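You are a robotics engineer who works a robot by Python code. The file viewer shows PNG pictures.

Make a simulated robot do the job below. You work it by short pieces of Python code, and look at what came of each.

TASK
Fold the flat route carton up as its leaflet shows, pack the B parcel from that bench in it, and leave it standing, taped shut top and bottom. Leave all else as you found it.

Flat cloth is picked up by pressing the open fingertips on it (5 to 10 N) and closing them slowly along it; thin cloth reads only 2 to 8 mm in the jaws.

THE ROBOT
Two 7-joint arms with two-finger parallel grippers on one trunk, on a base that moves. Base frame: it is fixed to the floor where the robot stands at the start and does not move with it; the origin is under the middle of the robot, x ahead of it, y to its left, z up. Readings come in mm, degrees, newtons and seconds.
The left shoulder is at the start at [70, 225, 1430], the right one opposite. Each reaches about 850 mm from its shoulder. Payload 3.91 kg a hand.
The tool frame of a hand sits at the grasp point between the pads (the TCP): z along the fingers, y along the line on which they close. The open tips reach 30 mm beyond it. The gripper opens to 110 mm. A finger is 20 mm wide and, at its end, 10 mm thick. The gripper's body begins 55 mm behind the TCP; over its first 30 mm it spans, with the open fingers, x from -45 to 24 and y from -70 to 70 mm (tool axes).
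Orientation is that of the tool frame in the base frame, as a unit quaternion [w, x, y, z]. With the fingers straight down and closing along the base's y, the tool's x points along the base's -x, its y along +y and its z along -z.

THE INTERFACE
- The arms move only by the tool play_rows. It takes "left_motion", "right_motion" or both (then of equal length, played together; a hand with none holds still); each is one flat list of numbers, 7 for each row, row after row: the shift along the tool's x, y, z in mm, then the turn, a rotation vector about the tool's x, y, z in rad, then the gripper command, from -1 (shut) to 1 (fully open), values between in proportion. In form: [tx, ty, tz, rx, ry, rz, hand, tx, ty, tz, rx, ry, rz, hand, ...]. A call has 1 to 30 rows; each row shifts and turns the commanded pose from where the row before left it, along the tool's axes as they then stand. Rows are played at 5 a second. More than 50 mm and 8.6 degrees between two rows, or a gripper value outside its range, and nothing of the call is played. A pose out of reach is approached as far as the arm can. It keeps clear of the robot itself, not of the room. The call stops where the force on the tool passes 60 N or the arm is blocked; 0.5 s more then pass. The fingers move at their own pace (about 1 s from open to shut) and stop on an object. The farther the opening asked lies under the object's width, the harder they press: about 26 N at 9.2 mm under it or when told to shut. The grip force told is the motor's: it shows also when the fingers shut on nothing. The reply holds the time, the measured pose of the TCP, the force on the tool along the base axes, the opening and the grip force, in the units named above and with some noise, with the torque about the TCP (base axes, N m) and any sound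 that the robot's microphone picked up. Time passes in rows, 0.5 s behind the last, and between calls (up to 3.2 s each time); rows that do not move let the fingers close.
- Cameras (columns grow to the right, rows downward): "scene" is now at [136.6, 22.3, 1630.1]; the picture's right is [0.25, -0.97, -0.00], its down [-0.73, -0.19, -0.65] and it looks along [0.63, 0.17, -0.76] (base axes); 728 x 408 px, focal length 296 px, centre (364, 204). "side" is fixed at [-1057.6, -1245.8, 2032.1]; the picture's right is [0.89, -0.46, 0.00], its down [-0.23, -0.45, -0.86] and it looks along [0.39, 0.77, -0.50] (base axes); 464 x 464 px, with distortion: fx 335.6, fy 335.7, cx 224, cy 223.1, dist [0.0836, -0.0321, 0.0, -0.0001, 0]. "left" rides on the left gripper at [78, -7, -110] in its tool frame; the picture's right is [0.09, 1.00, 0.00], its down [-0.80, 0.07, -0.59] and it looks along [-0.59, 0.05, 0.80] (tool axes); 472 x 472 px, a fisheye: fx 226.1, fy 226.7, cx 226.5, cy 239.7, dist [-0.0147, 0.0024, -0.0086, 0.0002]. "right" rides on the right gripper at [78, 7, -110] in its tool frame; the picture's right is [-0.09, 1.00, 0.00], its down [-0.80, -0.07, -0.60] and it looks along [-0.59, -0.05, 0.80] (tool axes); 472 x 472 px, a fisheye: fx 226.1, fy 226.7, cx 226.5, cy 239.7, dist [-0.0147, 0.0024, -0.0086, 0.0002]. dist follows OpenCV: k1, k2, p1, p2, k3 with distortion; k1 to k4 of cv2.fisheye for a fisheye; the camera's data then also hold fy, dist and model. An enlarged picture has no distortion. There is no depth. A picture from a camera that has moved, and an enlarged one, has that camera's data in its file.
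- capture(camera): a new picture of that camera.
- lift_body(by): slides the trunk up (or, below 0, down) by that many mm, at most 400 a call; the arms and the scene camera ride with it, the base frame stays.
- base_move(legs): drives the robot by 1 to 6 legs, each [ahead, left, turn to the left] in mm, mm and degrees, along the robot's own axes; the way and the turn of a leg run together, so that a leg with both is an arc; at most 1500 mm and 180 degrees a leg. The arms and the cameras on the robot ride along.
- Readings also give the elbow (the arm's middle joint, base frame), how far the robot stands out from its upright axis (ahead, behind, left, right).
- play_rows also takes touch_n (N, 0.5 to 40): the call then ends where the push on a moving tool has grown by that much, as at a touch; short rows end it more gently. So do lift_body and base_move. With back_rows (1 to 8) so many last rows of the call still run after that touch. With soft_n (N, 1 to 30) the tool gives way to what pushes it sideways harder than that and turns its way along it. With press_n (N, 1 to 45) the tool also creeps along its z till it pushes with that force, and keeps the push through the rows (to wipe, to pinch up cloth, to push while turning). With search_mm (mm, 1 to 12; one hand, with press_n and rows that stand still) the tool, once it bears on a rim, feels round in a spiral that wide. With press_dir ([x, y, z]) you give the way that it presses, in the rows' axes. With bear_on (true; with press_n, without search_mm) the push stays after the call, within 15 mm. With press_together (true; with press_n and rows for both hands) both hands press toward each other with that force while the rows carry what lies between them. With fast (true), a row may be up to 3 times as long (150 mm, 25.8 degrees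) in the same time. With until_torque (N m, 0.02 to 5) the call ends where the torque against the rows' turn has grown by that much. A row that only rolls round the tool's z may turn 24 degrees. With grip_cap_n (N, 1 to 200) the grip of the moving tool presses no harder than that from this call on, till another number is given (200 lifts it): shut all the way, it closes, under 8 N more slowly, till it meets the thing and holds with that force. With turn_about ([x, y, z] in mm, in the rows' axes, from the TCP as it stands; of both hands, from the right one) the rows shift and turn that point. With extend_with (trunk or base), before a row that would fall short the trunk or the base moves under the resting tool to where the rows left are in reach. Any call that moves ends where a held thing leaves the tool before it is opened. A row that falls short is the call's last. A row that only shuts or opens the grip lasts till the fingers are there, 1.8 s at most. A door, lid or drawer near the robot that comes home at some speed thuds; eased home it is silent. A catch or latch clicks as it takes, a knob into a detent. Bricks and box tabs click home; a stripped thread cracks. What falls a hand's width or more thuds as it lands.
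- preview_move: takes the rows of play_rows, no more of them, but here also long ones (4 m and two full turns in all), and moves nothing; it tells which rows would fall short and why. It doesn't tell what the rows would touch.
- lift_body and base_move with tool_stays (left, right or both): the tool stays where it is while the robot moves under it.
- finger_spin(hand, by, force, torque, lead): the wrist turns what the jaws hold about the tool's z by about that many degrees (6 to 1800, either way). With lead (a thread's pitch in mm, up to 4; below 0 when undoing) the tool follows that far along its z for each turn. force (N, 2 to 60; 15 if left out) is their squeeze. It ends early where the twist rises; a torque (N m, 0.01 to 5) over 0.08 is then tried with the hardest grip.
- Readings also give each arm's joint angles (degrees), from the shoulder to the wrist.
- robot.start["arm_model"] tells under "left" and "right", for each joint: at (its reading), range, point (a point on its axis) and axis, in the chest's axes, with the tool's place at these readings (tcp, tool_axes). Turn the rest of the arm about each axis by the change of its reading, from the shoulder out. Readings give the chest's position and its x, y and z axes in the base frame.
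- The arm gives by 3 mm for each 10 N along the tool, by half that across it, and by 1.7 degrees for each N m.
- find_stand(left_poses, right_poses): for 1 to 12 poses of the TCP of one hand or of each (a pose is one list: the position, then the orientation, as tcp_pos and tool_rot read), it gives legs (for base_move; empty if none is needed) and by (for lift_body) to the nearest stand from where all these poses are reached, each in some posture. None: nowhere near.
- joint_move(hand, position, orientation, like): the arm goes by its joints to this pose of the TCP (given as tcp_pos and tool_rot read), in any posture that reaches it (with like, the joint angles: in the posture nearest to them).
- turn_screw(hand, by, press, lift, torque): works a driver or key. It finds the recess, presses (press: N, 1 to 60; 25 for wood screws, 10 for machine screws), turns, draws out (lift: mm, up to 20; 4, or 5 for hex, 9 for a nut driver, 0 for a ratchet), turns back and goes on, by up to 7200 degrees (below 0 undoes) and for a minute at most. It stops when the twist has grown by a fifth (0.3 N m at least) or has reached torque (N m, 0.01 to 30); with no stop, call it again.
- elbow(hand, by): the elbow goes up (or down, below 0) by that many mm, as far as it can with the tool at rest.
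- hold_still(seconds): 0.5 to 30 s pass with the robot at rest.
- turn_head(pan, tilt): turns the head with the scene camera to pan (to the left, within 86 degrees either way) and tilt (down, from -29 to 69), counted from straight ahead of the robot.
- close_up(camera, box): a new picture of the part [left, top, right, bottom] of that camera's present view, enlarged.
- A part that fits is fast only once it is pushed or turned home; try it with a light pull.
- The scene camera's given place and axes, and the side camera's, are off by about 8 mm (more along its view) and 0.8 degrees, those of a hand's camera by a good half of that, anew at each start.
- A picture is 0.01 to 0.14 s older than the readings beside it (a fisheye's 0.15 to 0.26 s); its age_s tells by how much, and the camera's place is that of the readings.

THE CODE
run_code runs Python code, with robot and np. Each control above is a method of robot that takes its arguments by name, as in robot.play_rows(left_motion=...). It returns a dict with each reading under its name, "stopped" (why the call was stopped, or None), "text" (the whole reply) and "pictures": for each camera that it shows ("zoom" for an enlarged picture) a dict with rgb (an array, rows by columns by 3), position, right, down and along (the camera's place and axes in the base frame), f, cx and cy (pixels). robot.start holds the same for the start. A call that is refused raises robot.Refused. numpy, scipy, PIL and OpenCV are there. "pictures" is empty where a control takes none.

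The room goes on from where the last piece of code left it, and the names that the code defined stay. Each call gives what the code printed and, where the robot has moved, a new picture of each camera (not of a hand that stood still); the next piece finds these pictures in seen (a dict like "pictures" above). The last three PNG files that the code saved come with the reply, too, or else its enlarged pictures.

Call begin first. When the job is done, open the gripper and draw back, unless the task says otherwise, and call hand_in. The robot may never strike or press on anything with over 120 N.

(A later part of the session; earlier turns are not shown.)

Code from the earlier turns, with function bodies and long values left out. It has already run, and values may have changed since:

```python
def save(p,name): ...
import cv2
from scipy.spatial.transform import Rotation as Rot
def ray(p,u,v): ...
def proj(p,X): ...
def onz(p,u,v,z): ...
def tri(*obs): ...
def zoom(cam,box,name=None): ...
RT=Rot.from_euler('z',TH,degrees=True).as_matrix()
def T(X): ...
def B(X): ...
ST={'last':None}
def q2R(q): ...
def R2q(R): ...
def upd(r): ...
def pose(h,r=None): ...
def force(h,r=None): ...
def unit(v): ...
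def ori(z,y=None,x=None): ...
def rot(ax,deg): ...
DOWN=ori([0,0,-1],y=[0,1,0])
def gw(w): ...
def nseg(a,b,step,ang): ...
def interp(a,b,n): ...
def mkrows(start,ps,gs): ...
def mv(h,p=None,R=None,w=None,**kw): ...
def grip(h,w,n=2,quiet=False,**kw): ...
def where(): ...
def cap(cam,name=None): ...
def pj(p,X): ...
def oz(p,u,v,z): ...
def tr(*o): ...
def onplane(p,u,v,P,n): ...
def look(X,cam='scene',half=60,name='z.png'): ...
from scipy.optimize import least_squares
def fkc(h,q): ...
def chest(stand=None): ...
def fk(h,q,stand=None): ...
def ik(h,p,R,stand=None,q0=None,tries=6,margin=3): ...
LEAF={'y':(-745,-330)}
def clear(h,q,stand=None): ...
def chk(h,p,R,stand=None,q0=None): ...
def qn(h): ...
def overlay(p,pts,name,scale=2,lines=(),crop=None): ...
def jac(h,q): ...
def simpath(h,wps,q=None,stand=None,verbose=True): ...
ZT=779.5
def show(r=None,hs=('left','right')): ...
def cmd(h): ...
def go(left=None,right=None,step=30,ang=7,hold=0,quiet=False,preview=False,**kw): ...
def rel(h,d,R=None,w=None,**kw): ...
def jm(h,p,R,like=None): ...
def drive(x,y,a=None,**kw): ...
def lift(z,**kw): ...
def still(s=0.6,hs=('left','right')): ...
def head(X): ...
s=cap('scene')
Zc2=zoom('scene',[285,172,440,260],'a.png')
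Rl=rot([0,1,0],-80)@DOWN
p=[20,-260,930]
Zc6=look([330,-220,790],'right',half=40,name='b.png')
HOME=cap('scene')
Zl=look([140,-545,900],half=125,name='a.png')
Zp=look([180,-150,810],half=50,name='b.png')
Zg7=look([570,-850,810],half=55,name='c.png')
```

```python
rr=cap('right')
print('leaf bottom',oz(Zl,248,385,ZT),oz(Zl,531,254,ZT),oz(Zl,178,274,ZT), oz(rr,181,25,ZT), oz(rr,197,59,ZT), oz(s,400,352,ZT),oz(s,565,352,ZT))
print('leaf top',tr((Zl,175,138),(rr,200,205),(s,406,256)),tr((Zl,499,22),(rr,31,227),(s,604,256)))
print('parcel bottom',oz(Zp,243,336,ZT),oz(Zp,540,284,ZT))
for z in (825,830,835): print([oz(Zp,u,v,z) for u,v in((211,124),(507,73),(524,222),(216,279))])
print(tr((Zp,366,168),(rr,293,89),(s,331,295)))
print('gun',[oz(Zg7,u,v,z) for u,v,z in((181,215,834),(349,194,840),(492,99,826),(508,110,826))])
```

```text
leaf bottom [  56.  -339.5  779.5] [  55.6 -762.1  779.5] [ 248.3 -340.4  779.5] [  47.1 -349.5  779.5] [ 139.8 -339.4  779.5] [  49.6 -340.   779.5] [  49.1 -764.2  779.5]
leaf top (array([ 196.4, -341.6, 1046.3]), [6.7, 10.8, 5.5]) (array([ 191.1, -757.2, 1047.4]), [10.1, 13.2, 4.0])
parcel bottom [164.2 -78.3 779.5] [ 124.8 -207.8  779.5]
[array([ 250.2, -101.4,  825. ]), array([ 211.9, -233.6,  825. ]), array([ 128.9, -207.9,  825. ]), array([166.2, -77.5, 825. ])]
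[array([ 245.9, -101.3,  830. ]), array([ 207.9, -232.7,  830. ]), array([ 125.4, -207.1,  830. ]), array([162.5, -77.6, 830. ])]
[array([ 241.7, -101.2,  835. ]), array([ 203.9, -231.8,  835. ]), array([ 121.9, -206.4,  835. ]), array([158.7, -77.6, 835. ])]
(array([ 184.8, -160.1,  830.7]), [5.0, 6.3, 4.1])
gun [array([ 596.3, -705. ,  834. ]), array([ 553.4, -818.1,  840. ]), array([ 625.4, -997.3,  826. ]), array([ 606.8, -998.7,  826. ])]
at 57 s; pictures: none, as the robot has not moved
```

```python
OBS=[]
LM={'blue':np.array([466,-256,793.]),'white':np.array([186,-157,830.])}
def detect(z,kind,c0):
    im=z['rgb'].astype(float); r,g,b=im[...,0],im[...,1],im[...,2]
    if kind=='blue': m=(b>r*1.35)&(b>g*1.15)&(b>25)
    else:
        l=cv2.GaussianBlur(im.mean(2),(0,0),1); u,v=int(c0[0]),int(c0[1]); hi=np.percentile(l[max(v-40,0):v+40,max(u-40,0):u+40],90); m=l>hi*0.62
    m=cv2.morphologyEx(m.astype(np.uint8),cv2.MORPH_OPEN,np.ones((3,3)))
    cs,_=cv2.findContours(m,cv2.RETR_EXTERNAL,cv2.CHAIN_APPROX_NONE)
    best=None
    for c in cs:
        hl=cv2.convexHull(c); M=cv2.moments(hl)
        if M['m00']<300: continue
        cc=np.array([M['m10'],M['m01']])/M['m00']; d=np.linalg.norm(cc-c0)
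        if best is None or d<best[0]: best=(d,cc,hl)
    return best
TH_IMS=[]
def observe(cam,kinds=('blue','white')):
    p=cap(cam); H,Wd=p['rgb'].shape[:2]
    for k in kinds:
        u,v=pj(p,LM[k]); dist=np.linalg.norm(B(LM[k])-p['position']); half=max(Wd/12+1,p['f']*75/dist)
        if cam!='scene' and (np.hypot(u-236,v-236)>215 or v>255): continue
        if not(half<u<Wd-half and half*H/Wd<v<H-half*H/Wd): continue
        z=zoom(cam,[u-half,v-half*H/Wd,u+half,v+half*H/Wd]); b=detect(z,k,pj(z,LM[k]))
        if b is None: continue
        hp=np.array([oz(z,*x[0],LM[k][2])[:2] for x in b[2]],np.float32); M=cv2.moments(hp); c=np.array([M['m10']/M['m00'],M['m01']/M['m00'],LM[k][2]])
        o,d=ray(z,*pj(z,c)); A=np.stack([p['right'],p['down'],p['along']],1)
        OBS.append((cam,k,T(o),RT.T@d,RT.T@A,M['m00'])); print(cam,k,c,'area',int(M['m00']))
drive(-230,-120,0)
for pan,tilt in ((0,55),(-35,60),(30,50),(0,69)):
    upd(robot.turn_head(pan=pan,tilt=tilt)); observe('scene')
show()
```

```text
at (array([-234.3, -121.7]), 0.0, 1430.6) None
scene blue [ 468.1 -257.1  793. ] area 2972
scene white [ 197.  -157.2  830. ] area 66685
scene blue [ 469.8 -258.   793. ] area 2981
scene white [ 188.1 -166.2  830. ] area 58801
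scene blue [ 466.2 -257.6  793. ] area 3003
scene white [ 182.3 -156.9  830. ] area 1282
scene blue [ 467.9 -254.   793. ] area 2986
scene white [ 192.6 -157.3  830. ] area 71974
left p [222.3 127.8 901.1] z [-0.0, -0.01, -1.0] y [-0.0, 1.0, -0.01] F [ 0.3 -0.3  0.7] M [0.02, 0.01, 0.0] w 0.0 gf 20.8 q [4, 4, 9, 82, -46, -85, 37]
right p [ 288.  -372.6 1099.2] z [0.82, -0.0, -0.57] y [0.0, 1.0, -0.0] F [-0.2  0.4  0.1] M [-0.02, -0.02, -0.01] w 109.6 gf 0.0 q [-10, 46, -17, 120, -1, -47, 49]
at 66 s; pictures: scene, right, left, side, 110_zoom.png, 113_zoom.png, 114_zoom.png
```

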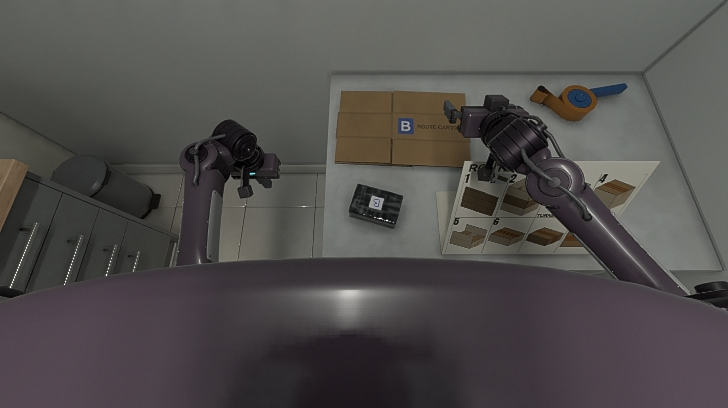

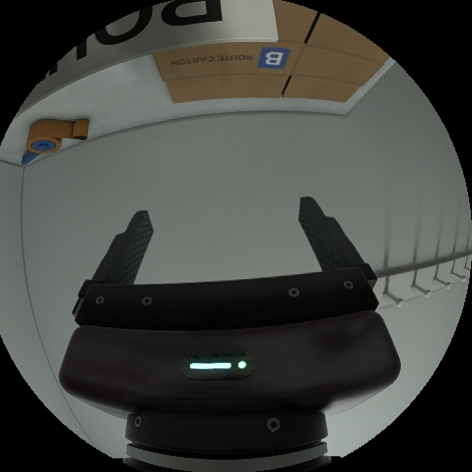

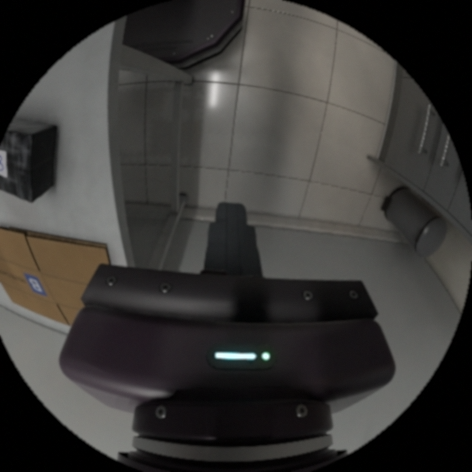

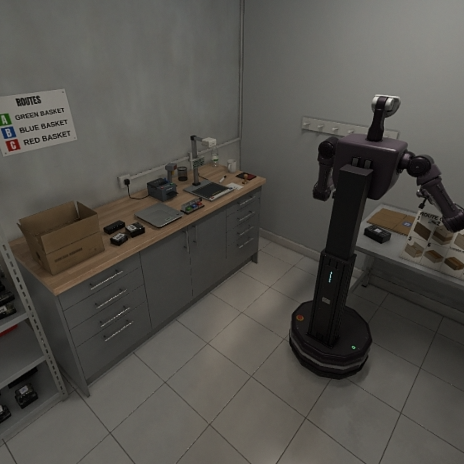

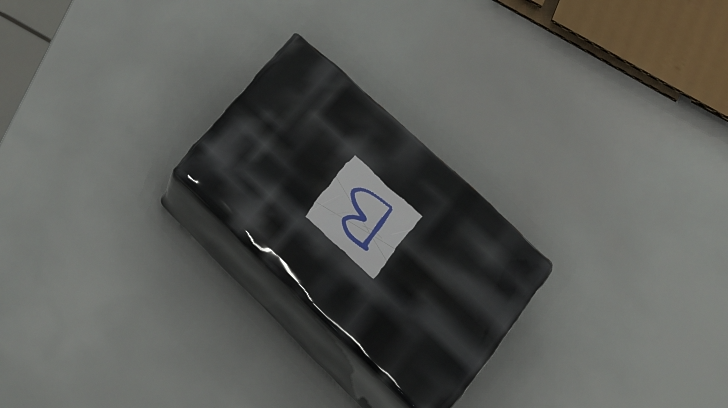

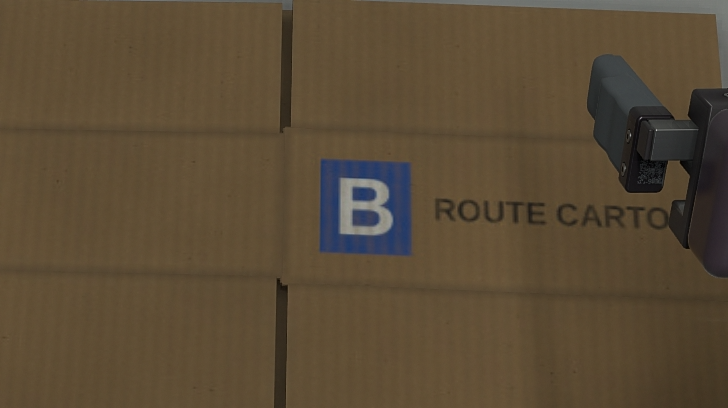

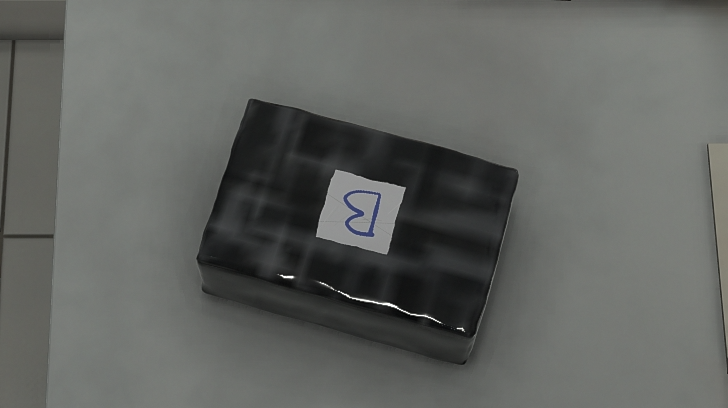

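```python
OBS=[o for o in OBS if o[1]=='blue' or o[5]<1600]
_detect=detect
def detect(z,kind,c0):
    im=z['rgb'].astype(float); r,g,b=im[...,0],im[...,1],im[...,2]
    if kind=='blue': m=(b>r*1.35)&(b>g*1.15)&(b>25)
    else:
        l=cv2.GaussianBlur(im.mean(2),(0,0),1); u,v=int(c0[0]),int(c0[1]); hi=np.percentile(l[max(v-40,0):v+40,max(u-40,0):u+40],90); m=l>hi*0.7
    m=cv2.morphologyEx(m.astype(np.uint8),cv2.MORPH_OPEN,np.ones((3,3)))
    cs,_=cv2.findContours(m,cv2.RETR_LIST,cv2.CHAIN_APPROX_NONE)
    best=None; A0={'blue':2980,'white':1280}[kind]
    for c in cs:
        hl=cv2.convexHull(c); M=cv2.moments(hl)
        if M['m00']<300: continue
        A=cv2.contourArea(np.array([oz(z,*x[0],LM[kind][2])[:2] for x in hl],np.float32))
        if abs(A/A0-1)>0.2: continue
        cc=np.array([M['m10'],M['m01']])/M['m00']; d=np.linalg.norm(cc-c0)
        if best is None or d<best[0]: best=(d,cc,hl)
    return best
for pan,tilt in ((-35,60),(0,50)):
    upd(robot.turn_head(pan=pan,tilt=tilt)); observe('scene')
drive(-230,-330,0)
for p,R in (([230,-130,930],DOWN),([200,-120,920],rot([0,0,1],-60)@DOWN),([250,-170,930],rot([0,0,1],50)@rot([0,1,0],-20)@DOWN),([400,-200,930],rot([0,1,0],-30)@DOWN),([430,-220,900],rot([0,0,1],-60)@rot([0,1,0],-10)@DOWN),([260,-100,1000],rot([0,1,0],-35)@DOWN)):
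    r=mv('left',p,R,w=110,hold=3); observe('left')
```

```text
scene blue [ 469.9 -258.   793. ] area 2981
scene white [ 186.6 -157.1  830. ] area 1261
scene blue [ 468.4 -258.6  793. ] area 2973
scene white [ 184.4 -157.6  830. ] area 1264
at (array([-225.9, -327.6]), 0.0, 1430.2) None
left p [ 229.1 -131.2  929.3] z [0.01, -0.0, -1.0] y [-0.0, 1.0, -0.0] F [-0.7 -0.2 -0.3] M [0.01, 0.03, 0.01] w 109.9 gf 0.1 q [4, -1, 4, 87, -44, -91, 40]
left white [ 187. -163.  830.] area 1244
left p [ 200.6 -120.7  919.8] z [0.0, 0.0, -1.0] y [0.87, 0.5, 0.0] F [-0.5  0.  -0.4] M [-0.02, -0.03, -0.02] w 109.9 gf 0.2 q [4, 2, 7, 86, -70, -89, 2]
left white [ 186.  -170.2  830. ] area 1384
left p [ 250.4 -169.6  930.1] z [0.22, 0.26, -0.94] y [-0.76, 0.64, -0.0] F [-0.2 -0.2 -0.1] M [0.01, -0.01, 0.03] w 109.9 gf 0.0 q [9, 17, -38, 90, 10, -85, 77]
left blue [ 460.6 -263.1  793. ] area 2876
left white [ 181.5 -156.8  830. ] area 1297
left p [ 400.8 -200.   929.9] z [0.5, 0.0, -0.87] y [-0.0, 1.0, 0.0] F [-0.1 -1.4 -0.2] M [0.02, -0.01, 0.0] w 109.9 gf 0.1 q [28, 14, -37, 65, -16, -53, 51]
left blue [ 470.3 -266.6  793. ] area 2971
left p [ 429.9 -219.   901.1] z [0.13, -0.15, -0.98] y [0.82, 0.58, 0.02] F [-0.6 -0.4  0.4] M [-0.01, 0.03, 0.01] w 109.9 gf 0.0 q [54, -8, 4, 8, -1, -54, -51]
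   !! ['left hand out of reach, approached as far as the arm can: row 9 (row 9: the arm is stretched; short by 5.0 mm and 6.0 degrees)']
left blue [ 470.  -274.7  793. ] area 2937
left p [ 257.7  -99.6 1001.8] z [0.57, -0.0, -0.82] y [-0.0, 1.0, -0.0] F [ 0.   0.  -1.2] M [0.01, 0.01, 0.01] w 109.9 gf 0.1 q [-14, -8, 4, 111, 4, -62, -12]
left blue [ 471.7 -267.5  793. ] area 2980
at 88 s; pictures: scene, right, left, side, 138_zoom.png, 141_zoom.png, 145_zoom.png
```

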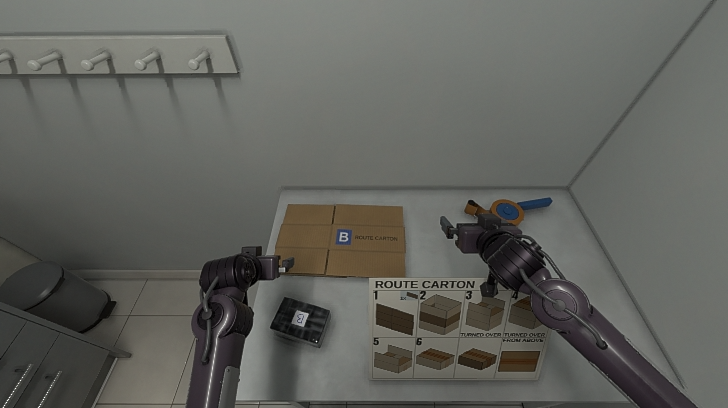

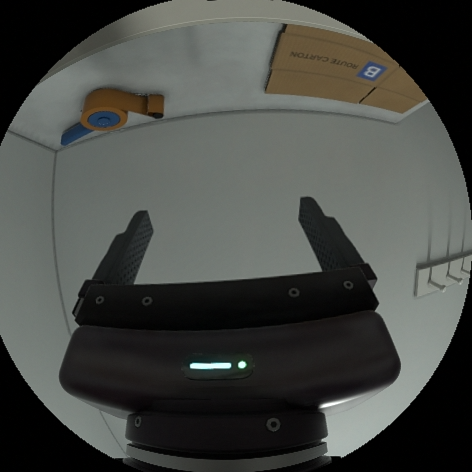

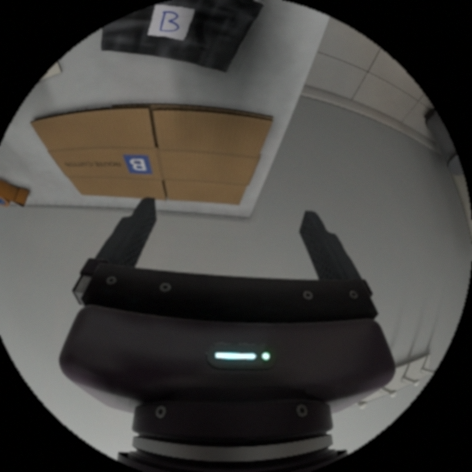

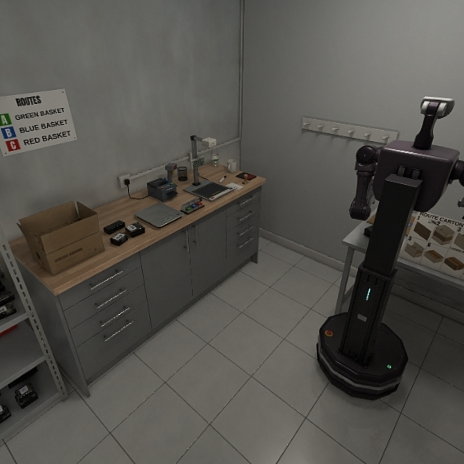

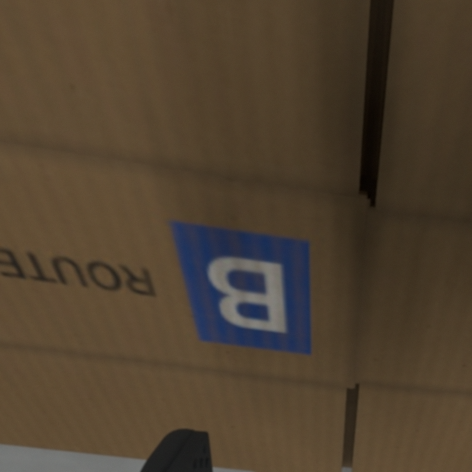

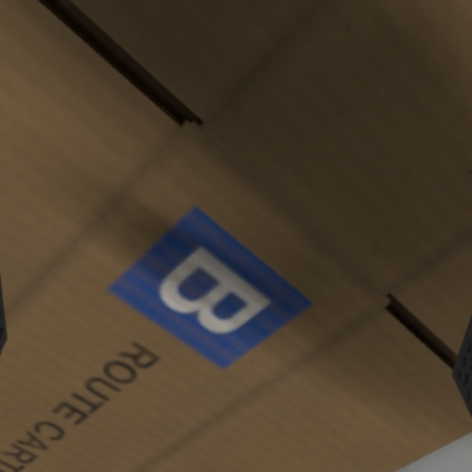

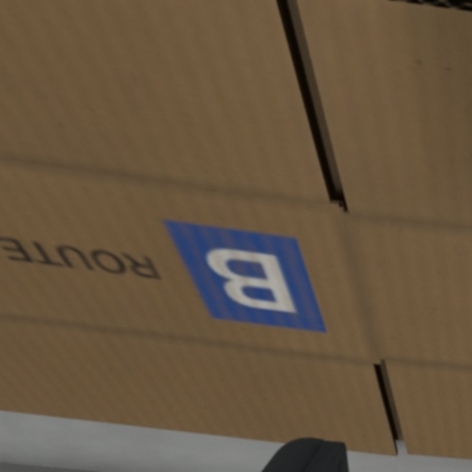

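```python
drive(-200,60,0)
upd(robot.turn_head(pan=-25,tilt=55))
W=(([260,-170,1000],rot([0,1,0],-35)@DOWN),([230,-150,930],DOWN),([200,-150,920],rot([0,0,1],60)@DOWN),([250,-140,930],rot([0,0,1],-50)@rot([0,1,0],-20)@DOWN),([400,-220,930],rot([0,1,0],-30)@DOWN),([430,-220,920],rot([0,0,1],-60)@rot([0,1,0],-15)@DOWN),([300,-170,1000],rot([0,1,0],-35)@DOWN))
simpath('right',list(W))
for p,R in W:
    r=mv('right',p,R,w=110,hold=3); observe('right'); print(clear('right',qn('right')))
observe('scene')
```

```text
at (array([-215.2, -126.8]), 0.40000000000000213, 1430.7) stopped in leg 1: the robot was blocked (the scanner: something stands in the base's way); the commanded pose is now the measured one
sim right err 5.0 q [24, 24, -57, 96, -10, -70, 70] elb [ -22.2 -458.6 1179.3] {'leaf': 19, 'table': 89, 'wall': 204} lim [58, 9, 89, 11, 46, 25, 86]
right p [ 260.5 -167.9  999.9] z [0.58, -0.0, -0.82] y [0.0, 1.0, -0.0] F [-0.2  1.  -0.1] M [0.01, -0.03, -0.01] w 109.6 gf 0.1 q [13, 22, -58, 103, 25, -72, 36]
right blue [ 463.5 -276.5  793. ] area 2946
{'leaf': 82, 'table': 175, 'wall': 416}
right p [ 230.3 -149.6  930.3] z [0.0, 0.0, -1.0] y [-0.0, 1.0, 0.0] F [ 0.3  0.7 -0.6] M [-0.01, 0.0, -0.03] w 109.6 gf 0.1 q [7, -4, -29, 83, 6, -90, 24]
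right white [ 184.3 -170.7  830. ] area 1299
{'leaf': 107, 'table': 103, 'wall': 421}
right p [ 200.3 -150.4  920.1] z [-0.0, -0.0, -1.0] y [-0.87, 0.5, -0.0] F [ 0.7 -0.2  0.9] M [-0.03, 0.01, 0.02] w 109.6 gf 0.0 q [4, -2, -26, 86, -22, -90, -11]
right blue [ 468.2 -271.3  793. ] area 3044
right white [ 183.4 -165.3  830. ] area 1271
{'leaf': 89, 'table': 94, 'wall': 425}
right p [ 251.1 -140.2  930.1] z [0.22, -0.27, -0.94] y [0.77, 0.64, -0.0] F [ 0.6  1.2 -0.3] M [-0.01, 0.03, -0.01] w 109.6 gf 0.2 q [21, 1, -60, 73, 42, -89, 65]
right blue [ 457.6 -272.2  793. ] area 2837
right white [ 180.6 -173.2  830. ] area 1292
{'leaf': 147, 'table': 104, 'wall': 396}
right p [ 399.8 -219.1  930.9] z [0.5, -0.0, -0.87] y [0.0, 1.0, -0.0] F [ 0.2 -0.1  0.3] M [-0.01, -0.02, -0.01] w 109.6 gf 0.1 q [22, 7, -33, 67, -3, -57, 36]
right blue [ 465.  -275.4  793. ] area 2982
{'leaf': 32, 'table': 106, 'wall': 278}
right p [ 432.6 -219.9  919.2] z [0.13, -0.23, -0.96] y [0.87, 0.5, 0.0] F [-0.1 -0.1 -0.4] M [0.03, -0.02, 0.01] w 109.6 gf 0.1 q [55, -14, -26, 7, 4, -62, 83]
right blue [ 461.3 -274.   793. ] area 2958
{'leaf': 129, 'table': 94, 'wall': 204}
right p [ 301.4 -170.2 1001.6] z [0.57, -0.0, -0.82] y [0.0, 1.0, 0.0] F [-0.3  0.2 -0.2] M [-0.02, -0.0, 0.03] w 109.6 gf 0.0 q [14, 18, -51, 97, 16, -70, 38]
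right blue [ 463.1 -276.2  793. ] area 2955
{'leaf': 90, 'table': 176, 'wall': 376}
scene blue [ 472.2 -261.4  793. ] area 2544
scene white [ 185.3 -157.7  830. ] area 1245
at 114 s; pictures: scene, right, left, side, 172_zoom.png, 174_zoom.png, 175_zoom.png
```

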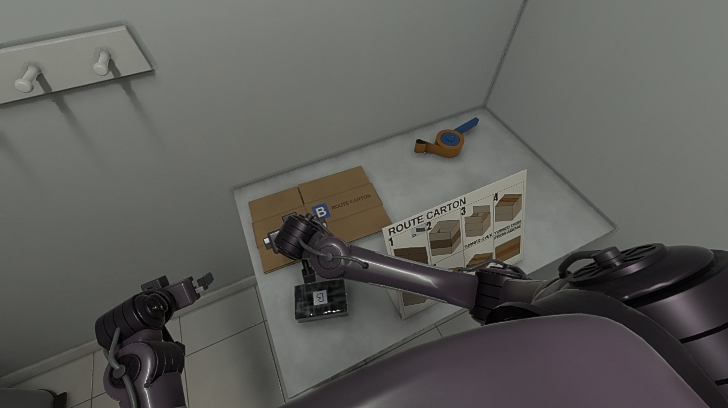

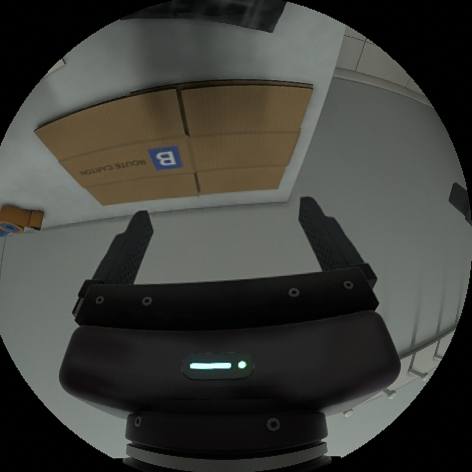

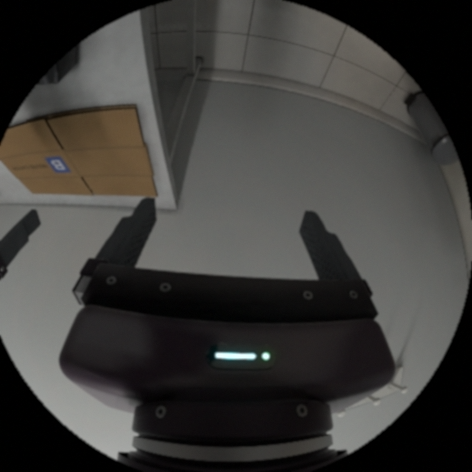

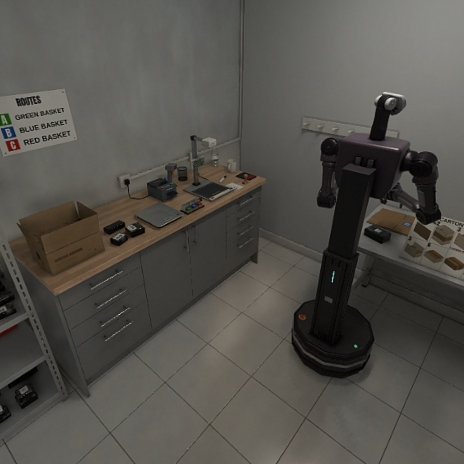

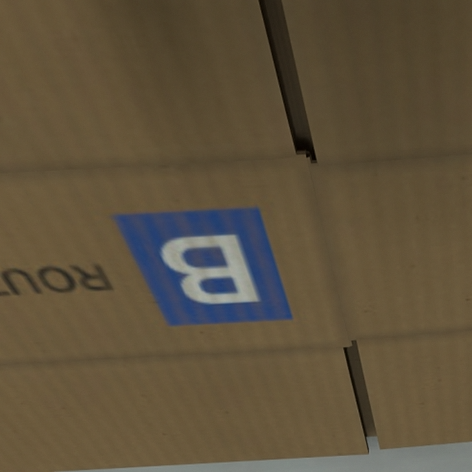

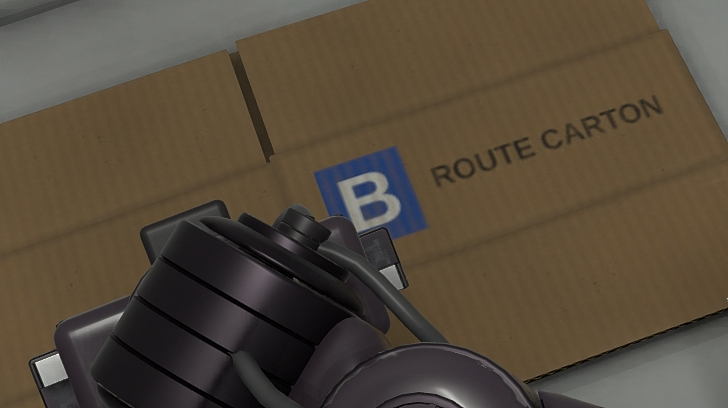

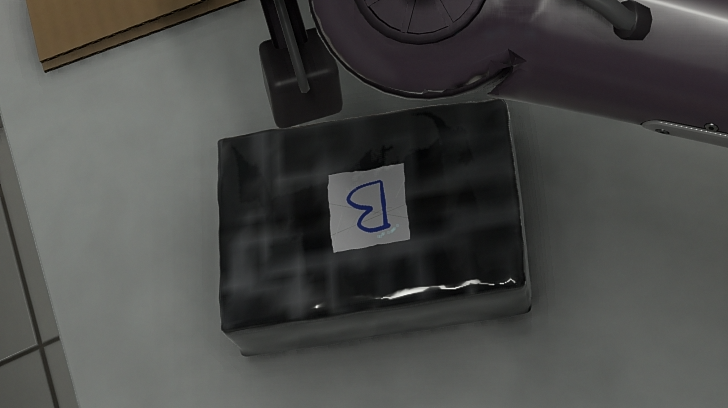

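```python
O=[o for o in OBS if not(o[1]=='blue' and o[5]<2800)]
cams=['scene','left','right']
def res(x):
    L={'blue':x[18:21],'white':x[21:24]}; out=[]
    for cam,k,o,d,A,_ in O:
        i=cams.index(cam); t=x[6*i:6*i+3]; w=x[6*i+3:6*i+6]
        o2=o+A@t; d2=Rot.from_rotvec(A@np.radians(w)).apply(d); out+=list(np.cross(L[k]-o2,d2)/0.8)
    for i in range(3):
        s_=1 if i==0 else 0.55
        out+=list(x[6*i:6*i+3]/(np.array([5,5,8])*s_))+list(x[6*i+3:6*i+6]/(0.6*s_))
    out+=[(x[20]-793)/1.5]
    return np.array(out)
o=least_squares(res,np.r_[np.zeros(18),LM['blue'],LM['white']]); x=o.x
print(np.round(x[:18].reshape(3,6),2).tolist(),x[18:]); print(np.linalg.norm(o.fun[:3*len(O)].reshape(-1,3),axis=1)*0.8)
CAL={c:x[6*i:6*i+6] for i,c in enumerate(cams)}
lib6=r'''
def fixp(p,cam,full=None):
    if cam not in CAL or p.get('fixed'): return p
    f=full or p; A=np.stack([f['right'],f['down'],f['along']],1); Rw=Rot.from_rotvec(A@np.radians(CAL[cam][3:])).as_matrix()
    q=dict(p); q['position']=np.array(p['position'])+A@CAL[cam][:3]
    for k in ('right','down','along'): q[k]=Rw@np.array(p[k])
    q['fixed']=True; return q
def cap(cam,name=None):
    p=robot.capture(camera=cam)['pictures'][cam]
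    if name: save(p,name)
    return fixp(p,cam)
def zoom(cam,box,name=None):
    f=robot.capture(camera=cam)['pictures'][cam]
    p=robot.close_up(camera=cam,box=[int(b) for b in box])['pictures']['zoom']
    if name: save(p,name)
    return fixp(p,cam,f)
_drive=drive
def drive(*a,**k):
    r=_drive(*a,**k)
    if r.get('stopped'): raise RuntimeError('drive stopped')
    return r
'''
exec(lib6); open('lib6.py','w').write(lib6)
sf=fixp(s,'scene')
print('table',[oz(sf,u,v,ZT) for u,v in ((267,372),(299,164),(593,165),(660,371))])
print('leaf',oz(sf,400,352,ZT),oz(sf,565,352,ZT),tr((fixp(Zl,'scene',HOME),175,138),(fixp(rr,'right'),200,205),(sf,406,256)))
Zc2f=fixp(Zc2,'scene',s)
print('carton top',[oz(Zc2f,u,v,z) for u,v,z in((109,38,786),(329,41,793),(338,37,793),(653,47,793),(682,385,793),(313,370,793),(305,364,793),(48,358,786),(87,132,786),(64,246,786),(667,144,793),(677,266,793),(327,134,793),(317,249,793))])
```

```text
[[6.93, -2.81, -0.85, -0.29, 0.46, 0.81], [-2.33, -2.49, -6.22, 0.32, -0.2, -0.27], [0.49, -2.61, -2.94, -0.35, 0.41, 0.44]] [ 463.3 -272.   792.1  180.3 -166.7  833.5]
[0.1 0.4 0.1 0.2 0.6 0.3 0.2 0.3 0.2 0.5 0.9 0.5 0.4 0.9 0.7 0.4 0.4 1.5 0.3 0.7 0.3 0.8 0.2 0.3 0.7 0.3]
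table [array([  6.8, -12.5, 779.5]), array([700.6, -17.9, 779.5]), array([  674. , -1136.2,   779.5]), array([  -8.2, -991.4,  779.5])]
leaf [  45.9 -347.8  779.5] [  38.4 -772.3  779.5] (array([ 191.7, -348.3, 1046.6]), [1.5, 0.4, 1.5])
carton top [array([615.1, -59.2, 786. ]), array([ 603.1, -232. ,  793. ]), array([ 606.9, -239. ,  793. ]), array([ 592.3, -482.8,  793. ]), array([ 308.7, -463.9,  793. ]), array([ 324. , -221.5,  793. ]), array([ 328.4, -216.1,  793. ]), array([339.3, -43.3, 786. ]), array([524.9, -50.9, 786. ]), array([426.3, -44.5, 786. ]), array([ 501. , -480.9,  793. ]), array([ 398.2, -473.4,  793. ]), array([ 514.7, -230.6,  793. ]), array([ 416.5, -223.6,  793. ])]
at 114 s; pictures: none, as the robot has not moved
```

```python
up=unit([146,0,267]); nrm=np.array([-up[2],0,up[0]])
LEAFHOME=dict(bl=np.array([45.9,-347.8,ZT]),br=np.array([38.4,-772.3,ZT]),tl=np.array([191.7,-348.3,1046.6]))
top_mid=np.array([188,-560,1046.6])
for st in ((-150,-400,0,1440),(-120,-400,0,1440),(-200,-400,0,1440)):
  for sg in (1,-1):
    chk('right',top_mid-up*20,ori(-up,y=sg*nrm),st)
print()
pl=LEAFHOME['tl']-up*110+[0,-15,0]
for st in ((-300,-300,0,1440),(-330,-300,-30,1400),(-300,-400,-20,1400),(-330,-200,-30,1350)):
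    chk('left',pl,ori([0,-1,0],x=up),st);chk('left',pl,ori([0,-1,0],x=-up),st)
```

```text
right [ 178.4 -560.  1029.1] err 0.0 [78, 35, -107, 96, -81, 13, 60] elbow [ 166.  -781.7 1380.5] {'leaf': -7, 'table': 200, 'wall': 258}
right [ 178.4 -560.  1029.1] err 0.0 [81, 34, -112, 97, -78, 15, -119] elbow [ 170.5 -778.5 1392.4] {'leaf': -7, 'table': 200, 'wall': 261}
right [ 178.4 -560.  1029.1] err 0.0 [75, 38, -106, 103, -81, 9, 64] elbow [ 184.9 -795.5 1373. ] {'leaf': -7, 'table': 200, 'wall': 244}
right [ 178.4 -560.  1029.1] err 0.0 [77, 38, -108, 103, -80, 10, -116] elbow [ 187.3 -794.2 1378.5] {'leaf': -7, 'table': 200, 'wall': 245}
right [ 178.4 -560.  1029.1] err 0.0 [81, 29, -111, 84, -81, 19, 54] elbow [ 134.2 -752.9 1392. ] {'leaf': -7, 'table': 200, 'wall': 287}
right [ 178.4 -560.  1029.1] err 0.0 [92, 24, -129, 88, -66, 29, -120] elbow [ 147.1 -732.5 1440.1] {'leaf': -7, 'table': 200, 'wall': 307}

left [ 138.9 -363.3  950.1] err 0.0 [37, 16, -92, 46, 4, 60, -111] elbow [ -55.1  -11.7 1207.4] {'leaf': -14, 'table': 96, 'wall': 482}
left [ 138.9 -363.3  950.1] err 0.0 [35, 15, -81, 45, -17, 60, 52] elbow [ -59.9  -15.6 1202.8] {'leaf': -14, 'table': 53, 'wall': 482}
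left [ 138.9 -363.3  950.1] err 0.0 [6, 50, -52, 77, 2, 52, -117] elbow [ -22.4   34.1 1197. ] {'leaf': -14, 'table': 96, 'wall': 482}
left [ 138.9 -363.3  950.1] err 0.0 [-1, 43, -32, 76, -24, 50, 46] elbow [ -51.2   26.6 1174.5] {'leaf': -14, 'table': 53, 'wall': 482}
left [ 138.9 -363.3  950.1] err 0.0 [11, 54, -61, 77, 1, 59, -117] elbow [ -38.1   -7.8 1217.1] {'leaf': -14, 'table': 96, 'wall': 482}
left [ 138.9 -363.3  950.1] err 0.0 [3, 50, -43, 75, -26, 58, 45] elbow [ -60.4  -14.7 1197. ] {'leaf': -14, 'table': 53, 'wall': 482}
left [ 138.9 -363.3  950.1] err 0.0 [12, 44, -51, 84, -4, 37, -117] elbow [  -8.8  100.8 1131.7] {'leaf': -14, 'table': 96, 'wall': 482}
left [ 138.9 -363.3  950.1] err 0.0 [4, 36, -32, 83, -25, 35, 49] elbow [ -45.6   88.3 1103.5] {'leaf': -14, 'table': 53, 'wall': 482}
at 114 s; pictures: none, as the robot has not moved
```

```python
def rp(X):
    p,a,z=where(); return np.array([p[0],p[1],z-1430])+rot([0,0,1],a)@np.array(X,float)
def park(h,x=520,y=270,z=1170,tilt=50):
    sg=1 if h=='left' else -1; R=rot([0,0,1],where()[1])@rot([0,1,0],-tilt)@DOWN; p=rp([x,sg*y,z])
    e,q=ik(h,p,R,q0=[-5,25,0,120,-30,-60,45]); jm(h,p,R,like=q)
rel('right',[0,0,130],rot([0,1,0],-50)@DOWN,quiet=True)
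park('right')
drive(-330,-280,0)
pl=LEAFHOME['tl']-up*85+[0,-15,0]; Rle=ori([0,-1,0],x=-up)
q=chk('left',pl+[0,90,0],Rle)
jm('left',pl+[0,90,0],Rle,like=q)
mv('left',pl+[0,65,0],Rle,w=50,hold=3)
head(pl)
lp=cap('left'); overlay(lp,[LEAFHOME['tl'],pl+[0,15,0],LEAFHOME['bl']],'a.png')
```

```text
right p [ 306.2 -393.6 1171.3] z [0.77, 0.01, -0.64] y [-0.01, 1.0, 0.0] F [ 0.4  0.8 -0.4] M [-0.0, 0.02, 0.02] w 109.6 gf 0.0 q [-2, 42, 1, 125, -48, -55, 78]
at (array([-328.2, -283.5]), -0.1999999999999993, 1430.9) None
left [ 150.9 -273.3  972. ] err 0.0 [40, 24, -82, 48, -18, 65, 56] elbow [ -75.6   43.4 1218.4] {'leaf': 26, 'table': 75, 'wall': 470}
left p [ 151.  -272.8  971.5] z [0.0, -1.0, 0.0] y [0.88, 0.0, -0.48] F [-0.2 -0.   0.1] M [-0.01, 0.0, 0.01] w 109.9 gf 0.0 q [39, 24, -79, 49, -22, 64, 52]
left p [ 151.6 -298.2  972.1] z [-0.0, -1.0, -0.0] y [0.87, 0.0, -0.49] F [-0.9  0.   0.1] M [-0.01, 0.0, -0.01] w 49.9 gf 0.1 q [39, 22, -79, 49, -22, 61, 52]
at 128 s; pictures: scene, right, left, side, a.png
```

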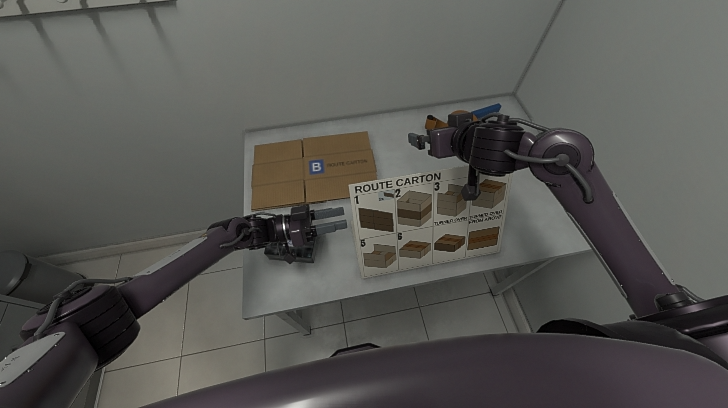

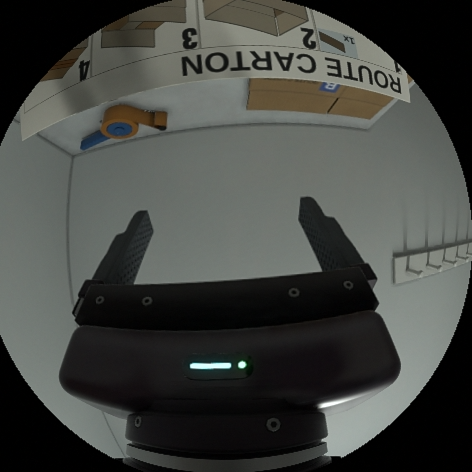

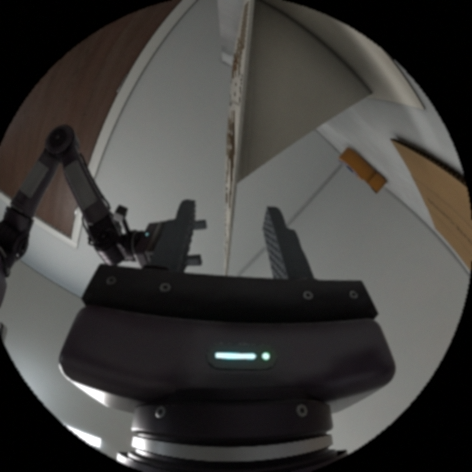

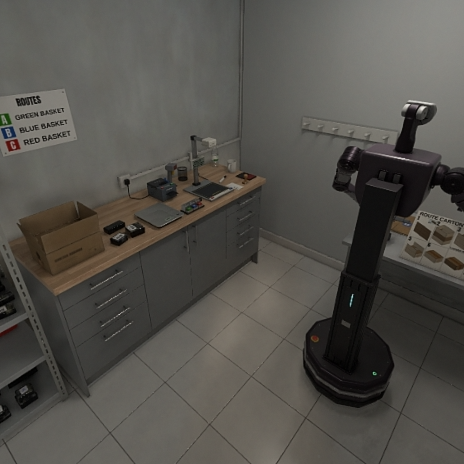

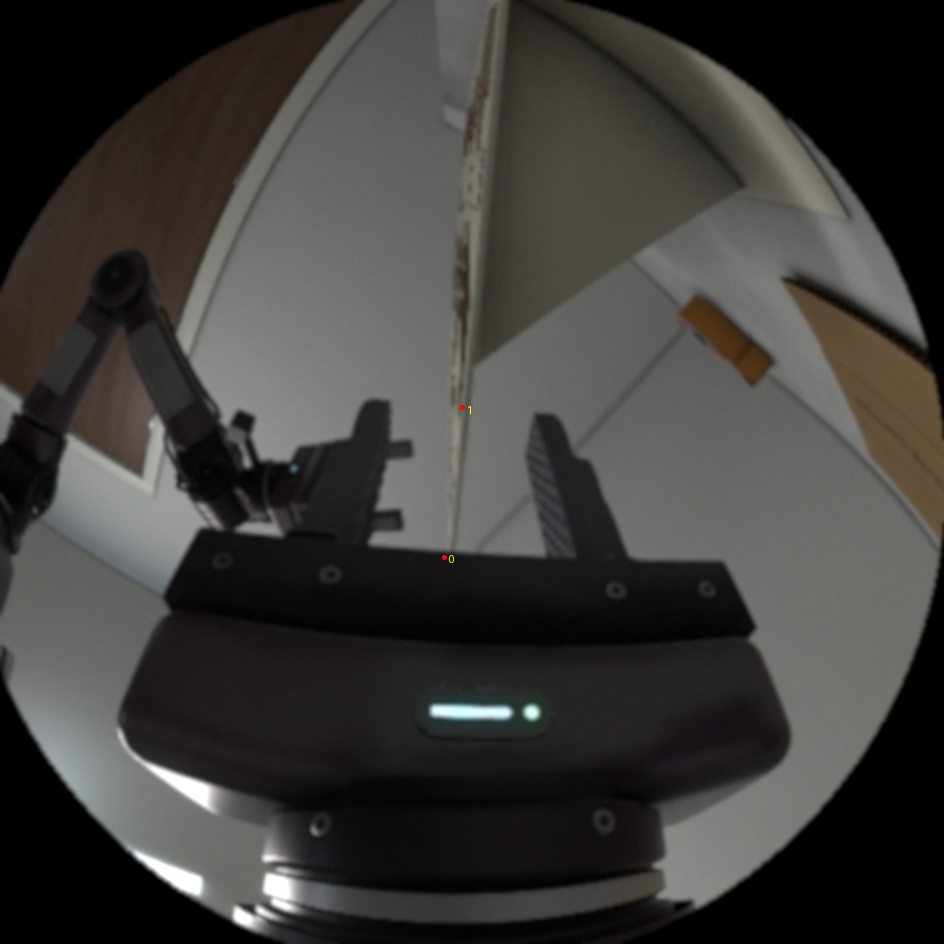

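```python
plg=pl-2*nrm
mv('left',plg,Rle,step=15,hold=1)
grip('left',0,n=2); still(hs=('left',))
LEAFGRIP=pose('left')
rel('left',[0,-30,1],step=5,hold=3)
```

```text
left p [ 153.6 -363.4  971.6] z [-0.0, -1.0, -0.0] y [0.87, 0.0, -0.49] F [ 0.4  0.2 -0.6] M [0.01, -0.03, -0.03] w 49.9 gf 0.0 q [40, 13, -79, 44, -21, 58, 53]
left p [ 153.2 -363.6  971.2] z [-0.01, -1.0, 0.0] y [0.87, -0.01, -0.49] F [ 0.3 -0.7  0.6] M [-0.09, 0.33, -0.13] w 2.6 gf 25.9 q [40, 13, -79, 43, -22, 58, 53]
left p [ 153.1 -363.6  971.4] z [-0.01, -1.0, 0.0] y [0.87, -0.01, -0.49] F [0.4 0.4 0. ] M [-0.13, 0.34, -0.18] w 2.6 gf 26.4 q [40, 13, -79, 43, -22, 58, 53]
left p [ 153.2 -395.4  971.5] z [-0.01, -1.0, -0.0] y [0.87, -0.01, -0.49] F [-0.3 -0.3 -0.1] M [-0.12, 0.16, -0.13] w 2.6 gf 25.7 q [40, 8, -79, 40, -21, 57, 53]
at 133 s; pictures: scene, left, side
```

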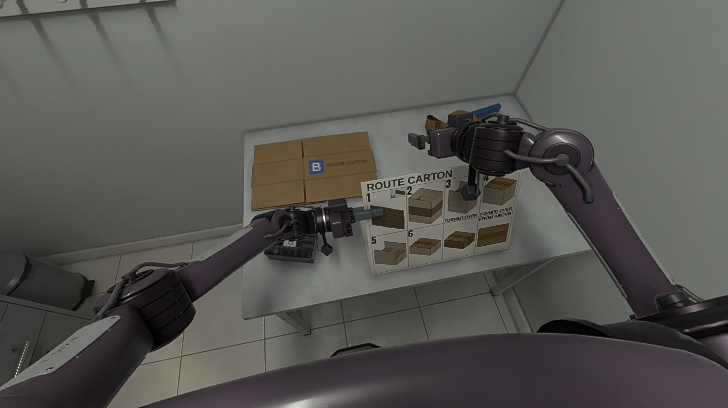

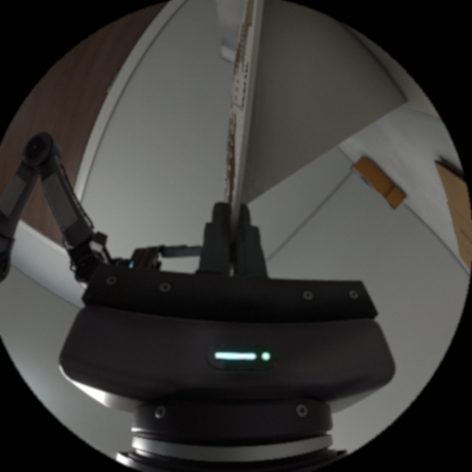

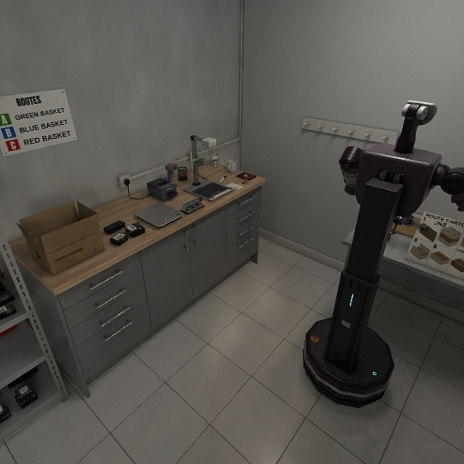

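```python
print(ST['last']['stands out'])
p0=where()[0]
drive(p0[0]+3,p0[1]-140,touch_n=15); show(hs=('left',))
drive(p0[0]+3,p0[1]-280,touch_n=15); show(hs=('left',))
LEAFGRIP2=pose('left')
grip('left',50,n=2)
rel('left',[0,90,0],step=20,hold=1)
LEAF['y']=(-1090,-655)
```

```text
[550.0, 265.0, 320.0, 507.0]
at (array([-325.4, -413.4]), 0.0, 1431.4) None
left p [ 156.4 -533.8  972.1] z [-0.01, -1.0, -0.0] y [0.87, -0.01, -0.49] F [-0.2  0.1  0.2] M [-0.13, 0.12, -0.01] w 2.6 gf 25.9 q [40, 8, -79, 40, -21, 57, 53]
at (array([-322.1, -572. ]), -0.5, 1431.1) None
left p [ 155.1 -684.9  972.3] z [-0.01, -1.0, -0.0] y [0.87, -0.01, -0.49] F [ 0.2  0.8 -0.2] M [0.0, 0.09, -0.02] w 2.6 gf 25.9 q [40, 8, -79, 40, -21, 57, 53]
left p [ 155.2 -684.5  972.6] z [-0.01, -1.0, -0.0] y [0.87, -0.0, -0.49] F [-0.7  0.1  0.1] M [0.01, 0.01, 0.04] w 49.3 gf 0.0 q [40, 8, -79, 40, -21, 57, 53]
left p [ 156.  -593.6  973.2] z [-0.0, -1.0, -0.0] y [0.87, -0.0, -0.49] F [0.1 0.3 0.4] M [-0.02, 0.01, 0.01] w 49.3 gf 0.1 q [39, 21, -78, 48, -24, 61, 51]
at 144 s; pictures: scene, right, left, side
```

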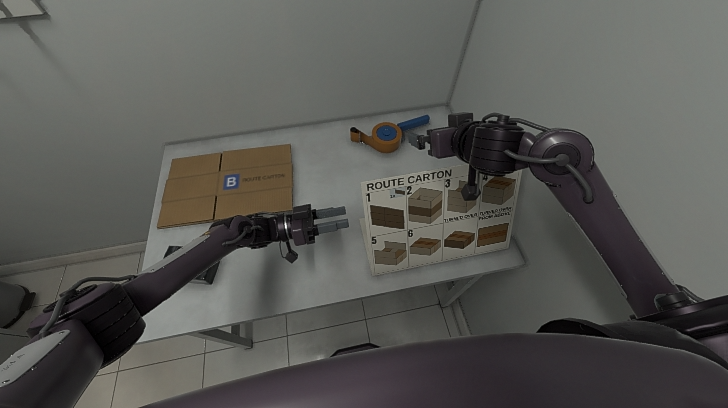

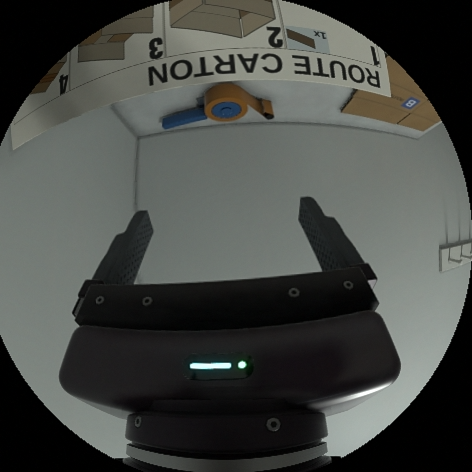

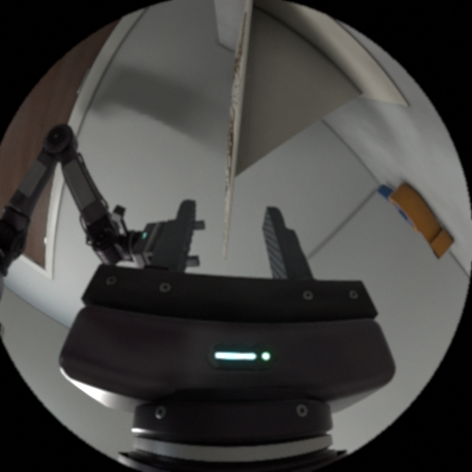

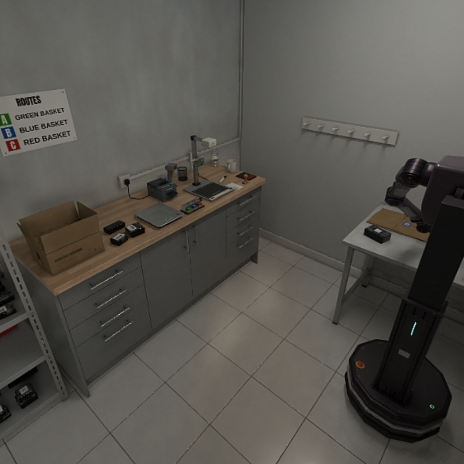

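```python
rel('left',[0,120,60],step=30,quiet=True)
drive(-250,-380,0)
upd(robot.turn_head(pan=0,tilt=58))
PC=np.array([180.3,-166.7,812]); Rp=rot([0,0,1],73)@DOWN
for R in (Rp,rot([0,0,1],-107)@DOWN):
    q=chk('left',PC+[0,0,110],R)
q=chk('left',PC+[0,0,110],Rp)
jm('left',PC+[0,0,110],Rp,like=q)
mv('left',PC+[0,0,75],Rp,w=110,hold=4)
lp=cap('left'); ax=np.array([np.cos(np.radians(-17)),np.sin(np.radians(-17)),0]); ay=np.cross([0,0,1],ax)
overlay(lp,[PC+[0,0,21.5]+ax*43*i+ay*67.5*j for i in(-1,1) for j in (-1,1)],'a.png')
```

```text
at (array([-253.5, -380.9]), 0.40000000000000213, 1431.2) None
left [ 180.3 -166.7  922. ] err 0.0 [-2, 0, -5, 92, 13, -90, 64] elbow [-178.  -156.9 1130.8] {'leaf': 386, 'table': 91, 'wall': 436}
left [ 180.3 -166.7  922. ] err 0.0 [41, 40, -66, 82, -73, -33, 12] elbow [ -25.3   25.2 1256.1] {'leaf': 441, 'table': 91, 'wall': 436}
left [ 180.3 -166.7  922. ] err 0.0 [-2, 0, -5, 92, 13, -90, 64] elbow [-178.  -156.9 1130.8] {'leaf': 386, 'table': 91, 'wall': 436}
left p [ 179.2 -167.   921.6] z [0.0, 0.0, -1.0] y [-0.96, 0.29, -0.0] F [-0.1  0.6 -0.8] M [0.02, -0.02, -0.04] w 49.3 gf 0.0 q [-3, 0, -5, 94, 10, -90, 67]
left p [ 181.1 -166.6  887.7] z [0.0, -0.0, -1.0] y [-0.96, 0.29, -0.0] F [ 0.  -0.2  0.5] M [-0.05, -0.03, -0.03] w 110.1 gf 0.1 q [-2, -1, -3, 87, 10, -85, 66]
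at 156 s; pictures: scene, right, left, side, a.png
```

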